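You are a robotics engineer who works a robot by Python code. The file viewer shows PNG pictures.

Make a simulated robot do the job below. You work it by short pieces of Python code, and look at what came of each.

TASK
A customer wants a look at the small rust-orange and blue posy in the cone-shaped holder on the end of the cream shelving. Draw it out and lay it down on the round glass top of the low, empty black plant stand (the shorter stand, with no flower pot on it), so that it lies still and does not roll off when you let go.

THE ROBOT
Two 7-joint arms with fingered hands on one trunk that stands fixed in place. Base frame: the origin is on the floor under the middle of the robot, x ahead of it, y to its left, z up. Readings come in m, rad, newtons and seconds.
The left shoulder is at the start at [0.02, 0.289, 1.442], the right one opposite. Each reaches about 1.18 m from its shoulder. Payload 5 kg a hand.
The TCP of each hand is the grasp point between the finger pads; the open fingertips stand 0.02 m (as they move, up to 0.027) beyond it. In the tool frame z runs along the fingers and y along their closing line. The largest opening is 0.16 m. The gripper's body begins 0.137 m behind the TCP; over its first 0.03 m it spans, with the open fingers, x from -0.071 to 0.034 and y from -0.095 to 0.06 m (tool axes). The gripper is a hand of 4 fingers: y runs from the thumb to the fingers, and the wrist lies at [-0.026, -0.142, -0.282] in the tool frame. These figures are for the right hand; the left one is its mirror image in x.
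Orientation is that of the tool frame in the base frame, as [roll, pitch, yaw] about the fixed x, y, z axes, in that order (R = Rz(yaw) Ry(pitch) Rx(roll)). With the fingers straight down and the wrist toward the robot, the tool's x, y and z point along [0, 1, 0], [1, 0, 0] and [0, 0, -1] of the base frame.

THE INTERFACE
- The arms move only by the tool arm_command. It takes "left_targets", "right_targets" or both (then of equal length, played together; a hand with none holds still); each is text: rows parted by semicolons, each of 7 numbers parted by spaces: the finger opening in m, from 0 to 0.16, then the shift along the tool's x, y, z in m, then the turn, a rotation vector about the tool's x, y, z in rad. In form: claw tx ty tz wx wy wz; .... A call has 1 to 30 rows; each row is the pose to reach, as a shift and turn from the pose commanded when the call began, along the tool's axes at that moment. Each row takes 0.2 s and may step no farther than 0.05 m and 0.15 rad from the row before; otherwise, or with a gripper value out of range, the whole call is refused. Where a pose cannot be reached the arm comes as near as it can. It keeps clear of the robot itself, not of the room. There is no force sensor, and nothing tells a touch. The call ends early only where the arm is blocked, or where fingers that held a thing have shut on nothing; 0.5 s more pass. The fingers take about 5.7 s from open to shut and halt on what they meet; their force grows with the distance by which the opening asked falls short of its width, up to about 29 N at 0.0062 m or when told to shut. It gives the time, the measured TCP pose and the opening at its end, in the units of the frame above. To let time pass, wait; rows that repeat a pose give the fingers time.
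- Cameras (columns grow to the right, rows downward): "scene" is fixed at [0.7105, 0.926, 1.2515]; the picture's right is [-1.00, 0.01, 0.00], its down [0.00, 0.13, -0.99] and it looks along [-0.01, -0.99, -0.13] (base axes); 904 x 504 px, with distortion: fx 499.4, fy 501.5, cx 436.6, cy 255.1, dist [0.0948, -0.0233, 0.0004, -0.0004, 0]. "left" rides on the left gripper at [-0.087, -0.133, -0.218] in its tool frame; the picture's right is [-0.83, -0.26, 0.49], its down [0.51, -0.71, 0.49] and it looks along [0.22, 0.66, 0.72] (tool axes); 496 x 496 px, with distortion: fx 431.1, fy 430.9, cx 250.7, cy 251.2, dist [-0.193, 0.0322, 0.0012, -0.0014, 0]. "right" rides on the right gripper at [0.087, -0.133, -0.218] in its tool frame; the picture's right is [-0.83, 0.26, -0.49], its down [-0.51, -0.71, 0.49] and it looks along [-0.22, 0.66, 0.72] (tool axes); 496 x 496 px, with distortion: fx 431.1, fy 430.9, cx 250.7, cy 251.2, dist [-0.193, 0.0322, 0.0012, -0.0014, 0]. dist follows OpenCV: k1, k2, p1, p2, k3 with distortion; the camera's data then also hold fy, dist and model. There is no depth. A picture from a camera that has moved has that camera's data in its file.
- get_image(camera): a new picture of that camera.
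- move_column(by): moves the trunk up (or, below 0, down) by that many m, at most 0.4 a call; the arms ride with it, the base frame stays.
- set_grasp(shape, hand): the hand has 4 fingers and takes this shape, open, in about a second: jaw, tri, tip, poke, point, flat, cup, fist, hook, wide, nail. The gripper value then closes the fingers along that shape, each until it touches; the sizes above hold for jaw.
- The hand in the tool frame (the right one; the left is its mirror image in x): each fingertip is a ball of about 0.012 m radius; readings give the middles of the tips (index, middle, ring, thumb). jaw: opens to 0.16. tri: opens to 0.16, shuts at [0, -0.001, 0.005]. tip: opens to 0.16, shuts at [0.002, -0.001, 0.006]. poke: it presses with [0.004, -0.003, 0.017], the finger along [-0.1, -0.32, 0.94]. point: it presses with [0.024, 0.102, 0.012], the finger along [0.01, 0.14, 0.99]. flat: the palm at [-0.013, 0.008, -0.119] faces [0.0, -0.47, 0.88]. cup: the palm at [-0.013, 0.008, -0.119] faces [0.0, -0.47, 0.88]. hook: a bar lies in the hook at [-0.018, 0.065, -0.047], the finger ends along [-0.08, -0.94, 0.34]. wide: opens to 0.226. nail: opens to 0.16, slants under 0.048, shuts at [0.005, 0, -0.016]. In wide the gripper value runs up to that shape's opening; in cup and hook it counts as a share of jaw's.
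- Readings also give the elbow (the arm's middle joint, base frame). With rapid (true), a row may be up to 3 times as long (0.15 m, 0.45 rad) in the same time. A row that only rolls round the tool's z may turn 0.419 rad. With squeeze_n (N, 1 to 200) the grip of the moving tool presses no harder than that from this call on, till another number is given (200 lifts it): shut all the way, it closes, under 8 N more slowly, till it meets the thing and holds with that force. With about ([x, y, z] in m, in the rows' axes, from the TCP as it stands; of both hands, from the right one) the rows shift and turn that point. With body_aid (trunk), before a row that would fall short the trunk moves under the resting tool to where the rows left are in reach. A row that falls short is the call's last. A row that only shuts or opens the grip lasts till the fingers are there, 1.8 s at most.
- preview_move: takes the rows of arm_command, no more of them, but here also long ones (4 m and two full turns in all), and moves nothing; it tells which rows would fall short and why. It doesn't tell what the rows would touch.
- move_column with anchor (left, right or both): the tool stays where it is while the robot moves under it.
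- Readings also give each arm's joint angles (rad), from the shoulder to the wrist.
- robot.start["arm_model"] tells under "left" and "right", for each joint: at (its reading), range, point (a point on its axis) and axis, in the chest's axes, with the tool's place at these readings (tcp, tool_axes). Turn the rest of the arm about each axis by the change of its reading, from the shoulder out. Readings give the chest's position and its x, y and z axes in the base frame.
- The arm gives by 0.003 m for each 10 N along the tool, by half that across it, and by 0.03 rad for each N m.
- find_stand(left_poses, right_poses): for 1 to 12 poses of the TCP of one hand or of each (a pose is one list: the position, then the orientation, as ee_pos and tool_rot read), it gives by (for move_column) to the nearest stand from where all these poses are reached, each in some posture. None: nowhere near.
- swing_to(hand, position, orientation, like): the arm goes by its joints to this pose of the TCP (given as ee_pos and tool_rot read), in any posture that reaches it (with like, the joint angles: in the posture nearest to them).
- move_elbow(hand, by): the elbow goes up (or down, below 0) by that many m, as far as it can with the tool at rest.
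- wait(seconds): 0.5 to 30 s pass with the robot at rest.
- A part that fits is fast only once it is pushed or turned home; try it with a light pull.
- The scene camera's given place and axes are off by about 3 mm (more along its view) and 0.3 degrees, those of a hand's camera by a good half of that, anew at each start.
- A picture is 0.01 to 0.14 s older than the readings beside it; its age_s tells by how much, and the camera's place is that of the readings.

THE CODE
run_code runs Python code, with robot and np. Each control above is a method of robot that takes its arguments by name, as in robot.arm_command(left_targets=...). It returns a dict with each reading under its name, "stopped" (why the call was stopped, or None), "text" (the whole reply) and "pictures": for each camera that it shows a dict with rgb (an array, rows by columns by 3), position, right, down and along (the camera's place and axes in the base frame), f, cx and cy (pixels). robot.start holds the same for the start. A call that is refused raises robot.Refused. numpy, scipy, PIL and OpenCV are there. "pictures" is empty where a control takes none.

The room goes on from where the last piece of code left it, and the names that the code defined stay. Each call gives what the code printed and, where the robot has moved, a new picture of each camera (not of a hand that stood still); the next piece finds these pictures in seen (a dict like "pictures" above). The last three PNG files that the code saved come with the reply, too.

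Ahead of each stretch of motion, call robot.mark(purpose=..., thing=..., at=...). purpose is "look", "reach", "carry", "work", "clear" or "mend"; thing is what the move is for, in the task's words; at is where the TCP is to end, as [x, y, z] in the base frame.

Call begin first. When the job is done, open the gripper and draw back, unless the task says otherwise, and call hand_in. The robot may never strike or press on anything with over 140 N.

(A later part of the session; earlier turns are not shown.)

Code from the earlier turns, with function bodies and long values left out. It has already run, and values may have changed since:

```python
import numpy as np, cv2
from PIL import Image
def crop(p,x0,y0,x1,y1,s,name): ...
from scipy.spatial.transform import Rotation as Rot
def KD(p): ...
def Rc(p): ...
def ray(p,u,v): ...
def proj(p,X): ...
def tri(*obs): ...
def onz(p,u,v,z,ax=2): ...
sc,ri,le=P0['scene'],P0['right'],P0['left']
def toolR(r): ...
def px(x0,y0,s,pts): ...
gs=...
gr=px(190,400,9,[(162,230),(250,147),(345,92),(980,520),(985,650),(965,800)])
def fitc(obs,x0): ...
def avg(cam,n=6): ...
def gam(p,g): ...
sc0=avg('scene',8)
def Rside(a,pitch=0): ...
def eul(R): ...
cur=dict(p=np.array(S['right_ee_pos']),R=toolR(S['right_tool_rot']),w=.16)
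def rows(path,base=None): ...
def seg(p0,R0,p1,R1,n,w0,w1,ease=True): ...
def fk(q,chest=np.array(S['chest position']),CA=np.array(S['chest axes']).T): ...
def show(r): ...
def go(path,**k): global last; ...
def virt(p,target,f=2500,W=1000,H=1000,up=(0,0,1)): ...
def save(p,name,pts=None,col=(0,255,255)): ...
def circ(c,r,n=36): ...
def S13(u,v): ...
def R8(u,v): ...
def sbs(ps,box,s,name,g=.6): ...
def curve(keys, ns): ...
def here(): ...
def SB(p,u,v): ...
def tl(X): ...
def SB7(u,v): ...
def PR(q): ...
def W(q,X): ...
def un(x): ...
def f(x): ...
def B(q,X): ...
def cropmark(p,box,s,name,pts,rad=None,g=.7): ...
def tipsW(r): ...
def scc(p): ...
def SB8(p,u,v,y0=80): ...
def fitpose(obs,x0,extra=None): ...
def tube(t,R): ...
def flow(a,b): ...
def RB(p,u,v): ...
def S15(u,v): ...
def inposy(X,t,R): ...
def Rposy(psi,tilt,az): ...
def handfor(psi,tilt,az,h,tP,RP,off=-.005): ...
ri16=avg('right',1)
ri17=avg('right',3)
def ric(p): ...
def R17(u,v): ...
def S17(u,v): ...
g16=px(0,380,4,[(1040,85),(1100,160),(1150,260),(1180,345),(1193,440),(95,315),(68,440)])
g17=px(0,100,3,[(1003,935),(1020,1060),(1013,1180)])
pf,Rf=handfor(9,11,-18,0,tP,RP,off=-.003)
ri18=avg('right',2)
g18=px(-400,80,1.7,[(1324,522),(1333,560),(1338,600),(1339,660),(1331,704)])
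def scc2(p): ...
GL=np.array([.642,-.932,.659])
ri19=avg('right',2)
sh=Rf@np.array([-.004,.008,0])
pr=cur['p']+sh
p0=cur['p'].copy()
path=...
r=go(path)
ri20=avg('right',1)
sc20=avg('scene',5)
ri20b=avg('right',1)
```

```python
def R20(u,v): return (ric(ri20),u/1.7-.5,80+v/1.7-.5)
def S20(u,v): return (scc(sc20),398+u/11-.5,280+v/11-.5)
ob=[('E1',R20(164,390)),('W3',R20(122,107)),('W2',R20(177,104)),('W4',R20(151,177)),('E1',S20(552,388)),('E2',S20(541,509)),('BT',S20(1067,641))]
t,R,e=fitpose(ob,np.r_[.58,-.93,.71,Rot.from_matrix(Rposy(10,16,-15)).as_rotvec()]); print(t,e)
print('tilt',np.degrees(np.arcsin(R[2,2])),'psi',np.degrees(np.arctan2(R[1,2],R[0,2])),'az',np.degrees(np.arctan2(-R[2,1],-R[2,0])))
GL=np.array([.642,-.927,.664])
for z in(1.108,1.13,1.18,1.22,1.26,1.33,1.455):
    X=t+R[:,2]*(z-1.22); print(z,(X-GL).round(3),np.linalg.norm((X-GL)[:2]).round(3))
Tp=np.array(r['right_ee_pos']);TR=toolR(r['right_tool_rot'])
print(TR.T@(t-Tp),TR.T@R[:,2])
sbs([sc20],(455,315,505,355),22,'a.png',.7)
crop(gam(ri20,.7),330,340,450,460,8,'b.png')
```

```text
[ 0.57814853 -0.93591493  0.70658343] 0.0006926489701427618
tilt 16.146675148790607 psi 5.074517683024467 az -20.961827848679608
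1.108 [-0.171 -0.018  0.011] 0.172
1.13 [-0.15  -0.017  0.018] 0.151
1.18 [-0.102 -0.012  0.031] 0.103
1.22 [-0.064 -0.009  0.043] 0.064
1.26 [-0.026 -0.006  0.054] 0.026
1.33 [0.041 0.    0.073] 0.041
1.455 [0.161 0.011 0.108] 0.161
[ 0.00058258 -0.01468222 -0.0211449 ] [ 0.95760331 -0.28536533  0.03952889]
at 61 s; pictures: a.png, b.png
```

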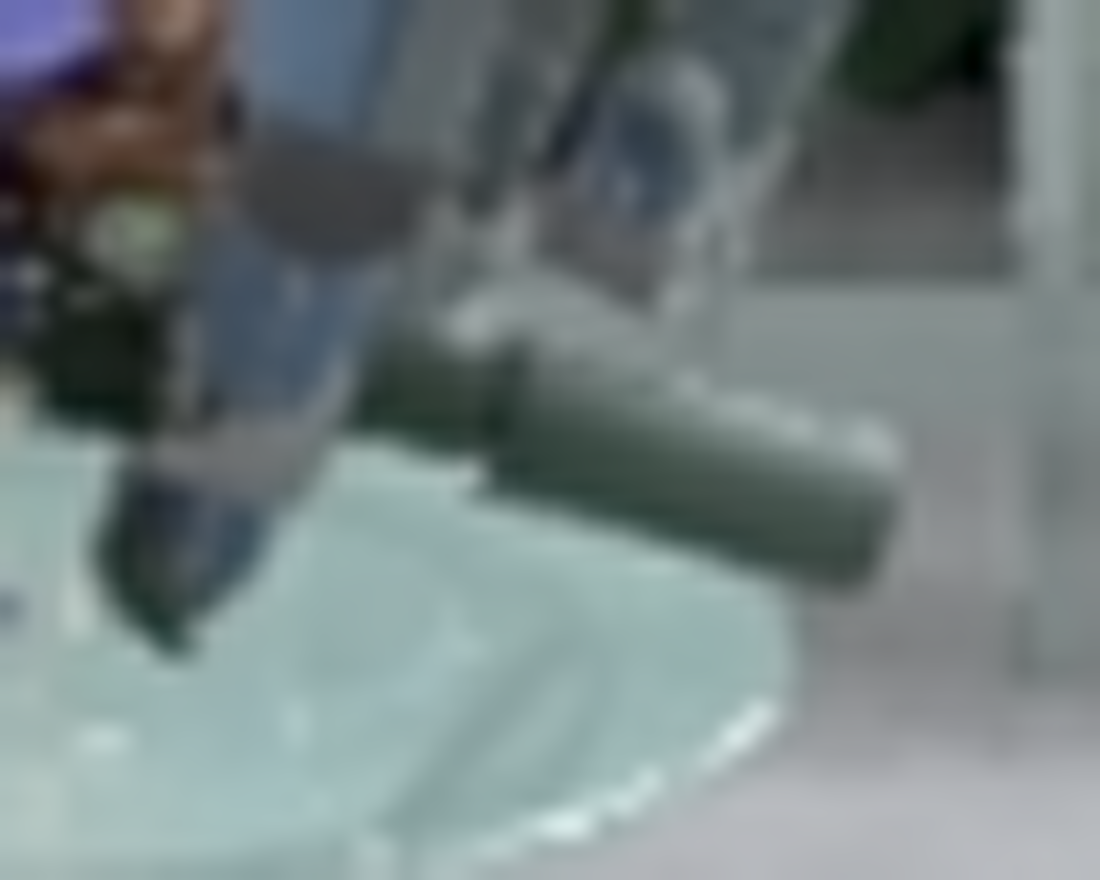

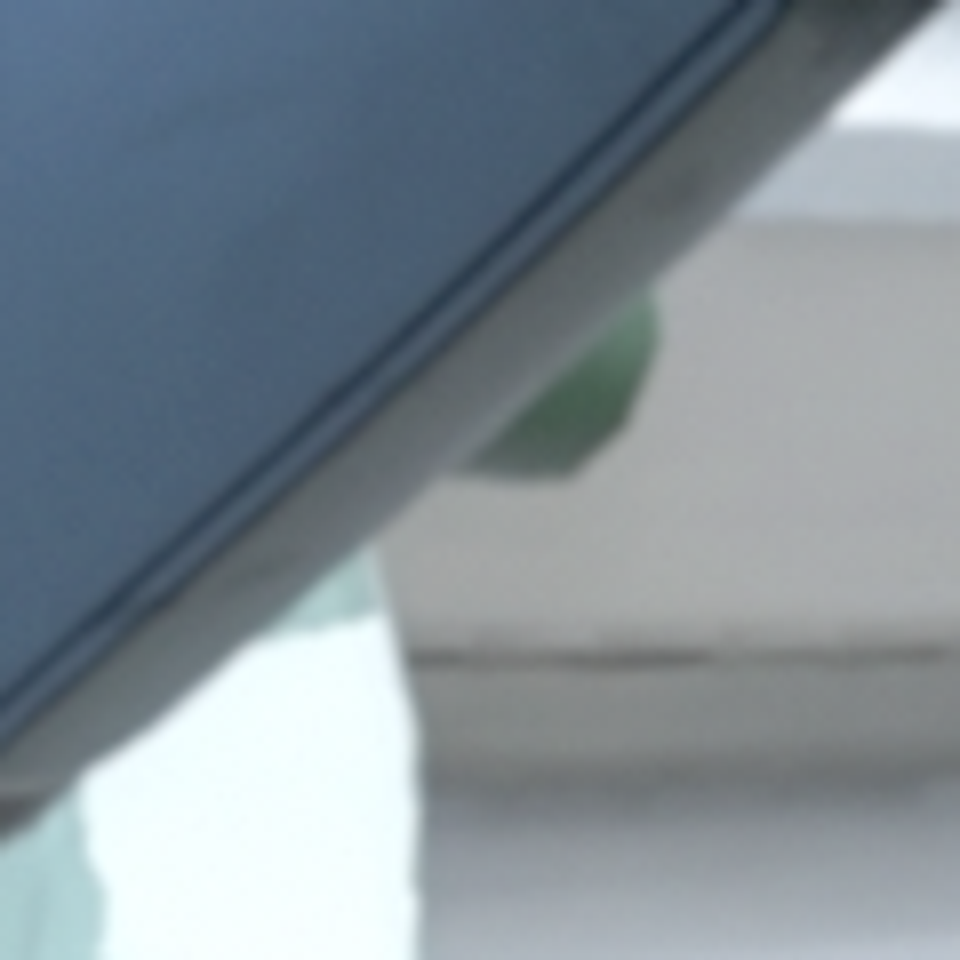

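```python
p0=cur['p'].copy()
pe=p0+Rf@np.array([-.03,-.02,-.22])
robot.mark(purpose='clear',thing='rust-orange and blue posy',at=pe.round(3).tolist())
path=curve([here(),(.05,p0+Rf@np.array([-.006,-.002,-.022]),Rf),(.05,p0+Rf@np.array([-.014,-.004,-.075]),Rf),(.05,pe+Rf[:,2]*.012,Rf),(.05,pe,Rf)],[4,4,7,2])
path=[(w if i<9 else .16,p,R_) for i,(w,p,R_) in enumerate(path)]
r=go(path)
ri21=avg('right',1); sc21=avg('scene',6)
r=robot.wait(seconds=3); show(r)
ri22=avg('right',1); sc22=avg('scene',6)
sbs([sc20,sc21,sc22],(398,270,508,365),4.5,'a.png',.7)
sbs([ri21,ri22],(0,250,400,496),1.7,'b.png',1)
d=np.abs(sc22['rgb']*sc0['rgb'][:,:340].mean()/sc22['rgb'][:,:340].mean()-sc0['rgb']).mean(2)
Image.fromarray((d*4).clip(0,255).astype(np.uint8)).save('c.png')
```

```text
{'stopped': None, 'time_s': 65.0, 'left_ee_pos': [0.6629, -0.0903, 1.3119], 'right_ee_pos': [0.4865, -0.8751, 0.8744], 'right_tool_rot': [2.956, -0.387, -0.198], 'right_width': 0.1588, 'right_shape': 'tri', 'right_fingertips': [[0.0147, 0.0891, 0.0055], [-0.0144, 0.092, 0.0068], [-0.0452, -0.01, -0.0876], [0.0002, -0.0932, 0.0031]], 'right_joint angles': [2.201, 0.518, -0.536, 1.885, 0.782, 0.625, 0.457], 'right_elbow': [0.3424, -0.5258, 1.4907], "right joints allow a turn about the tool's z of": [3.142, -5.76], 'chest position': [0.0075, -0.0053, 1.2916]}
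err [0.0015 0.0002 0.0001] [ 0.004  0.001 -0.001]
{'stopped': None, 'time_s': 68.0, 'left_ee_pos': [0.663, -0.0902, 1.3119], 'right_ee_pos': [0.4864, -0.8752, 0.8743], 'right_tool_rot': [2.953, -0.388, -0.199], 'right_width': 0.1588, 'right_shape': 'tri', 'right_fingertips': [[0.0147, 0.0891, 0.0055], [-0.0144, 0.092, 0.0068], [-0.0452, -0.01, -0.0876], [0.0002, -0.0932, 0.0031]], 'right_joint angles': [2.199, 0.517, -0.536, 1.885, 0.782, 0.625, 0.457], 'right_elbow': [0.3424, -0.5258, 1.4907], 'chest position': [0.0076, -0.0053, 1.2916]}
at 68 s; pictures: scene, right, a.png, b.png, c.png
```

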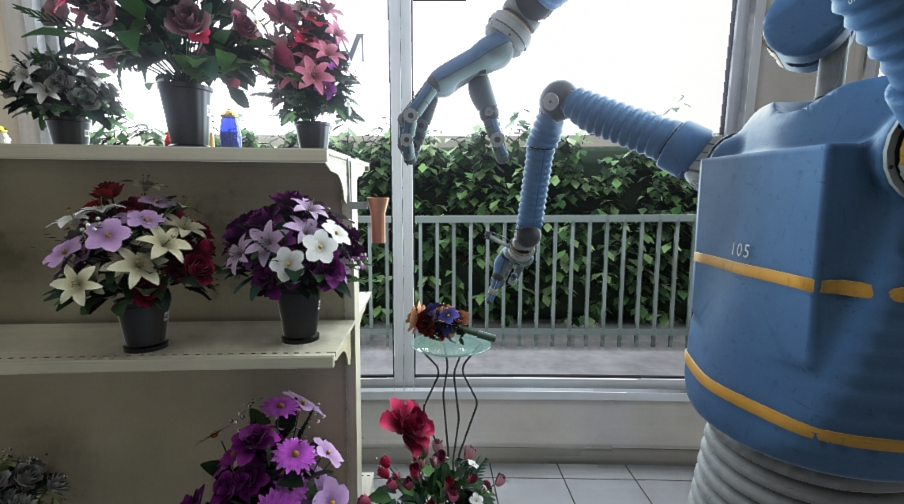

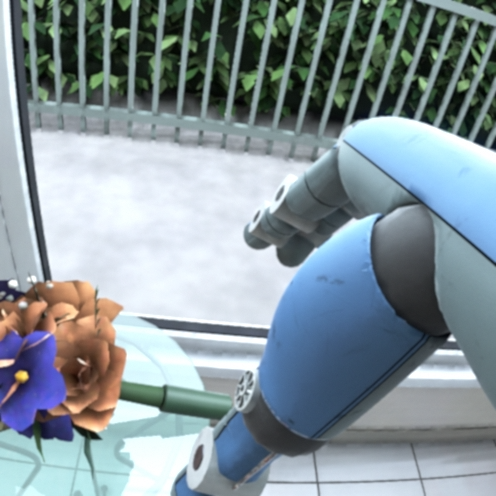

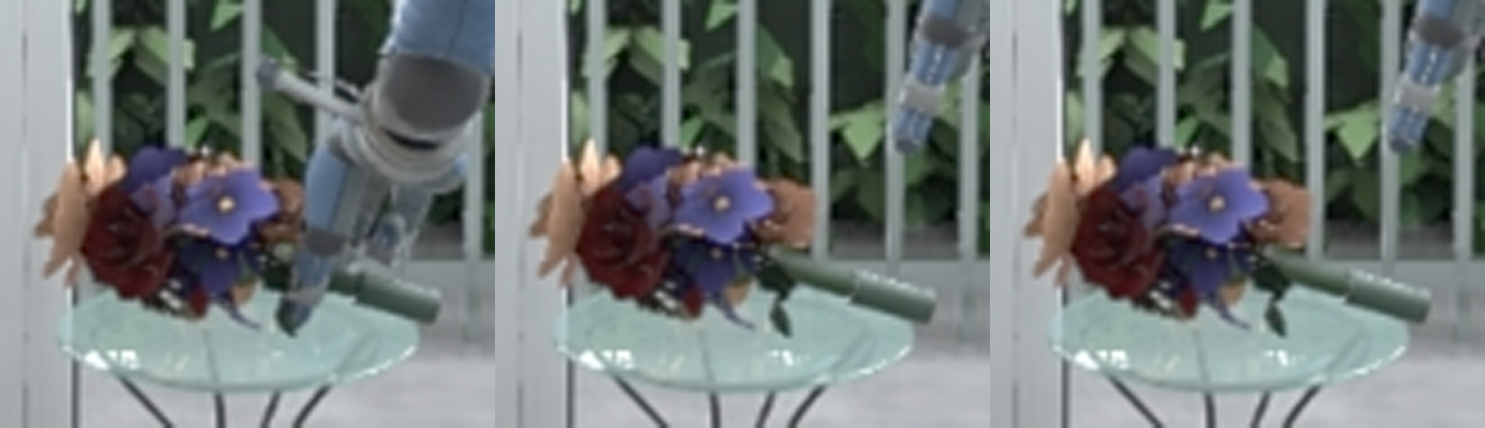

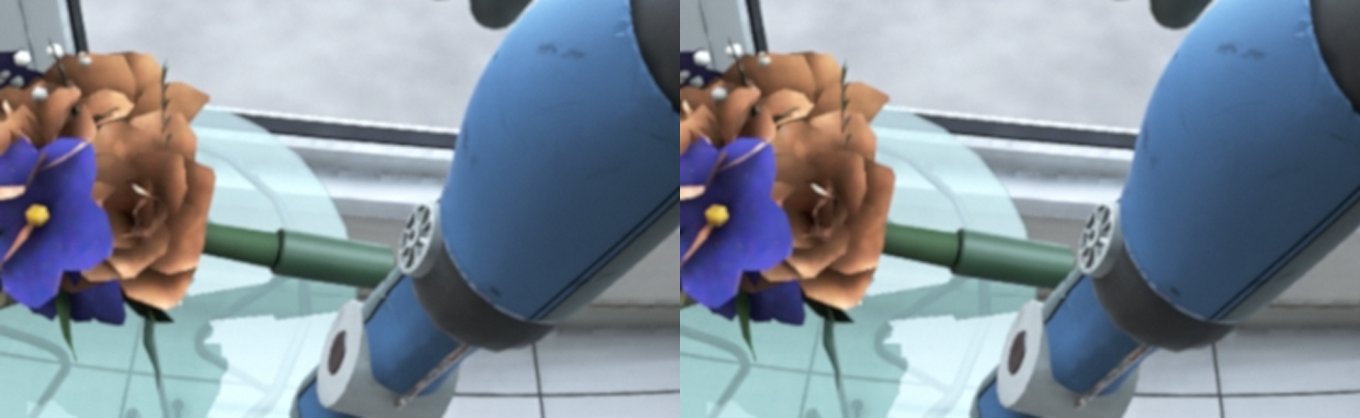

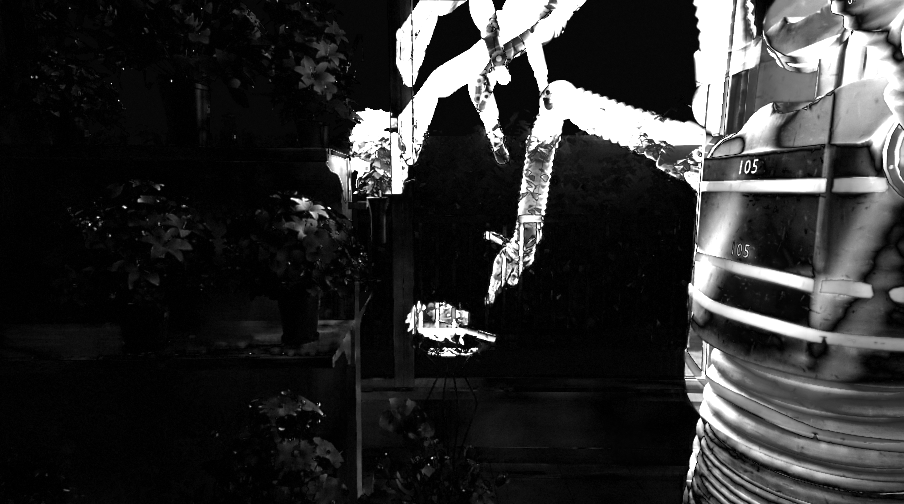

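Request:
hand_in()

```text
Handed in.
```

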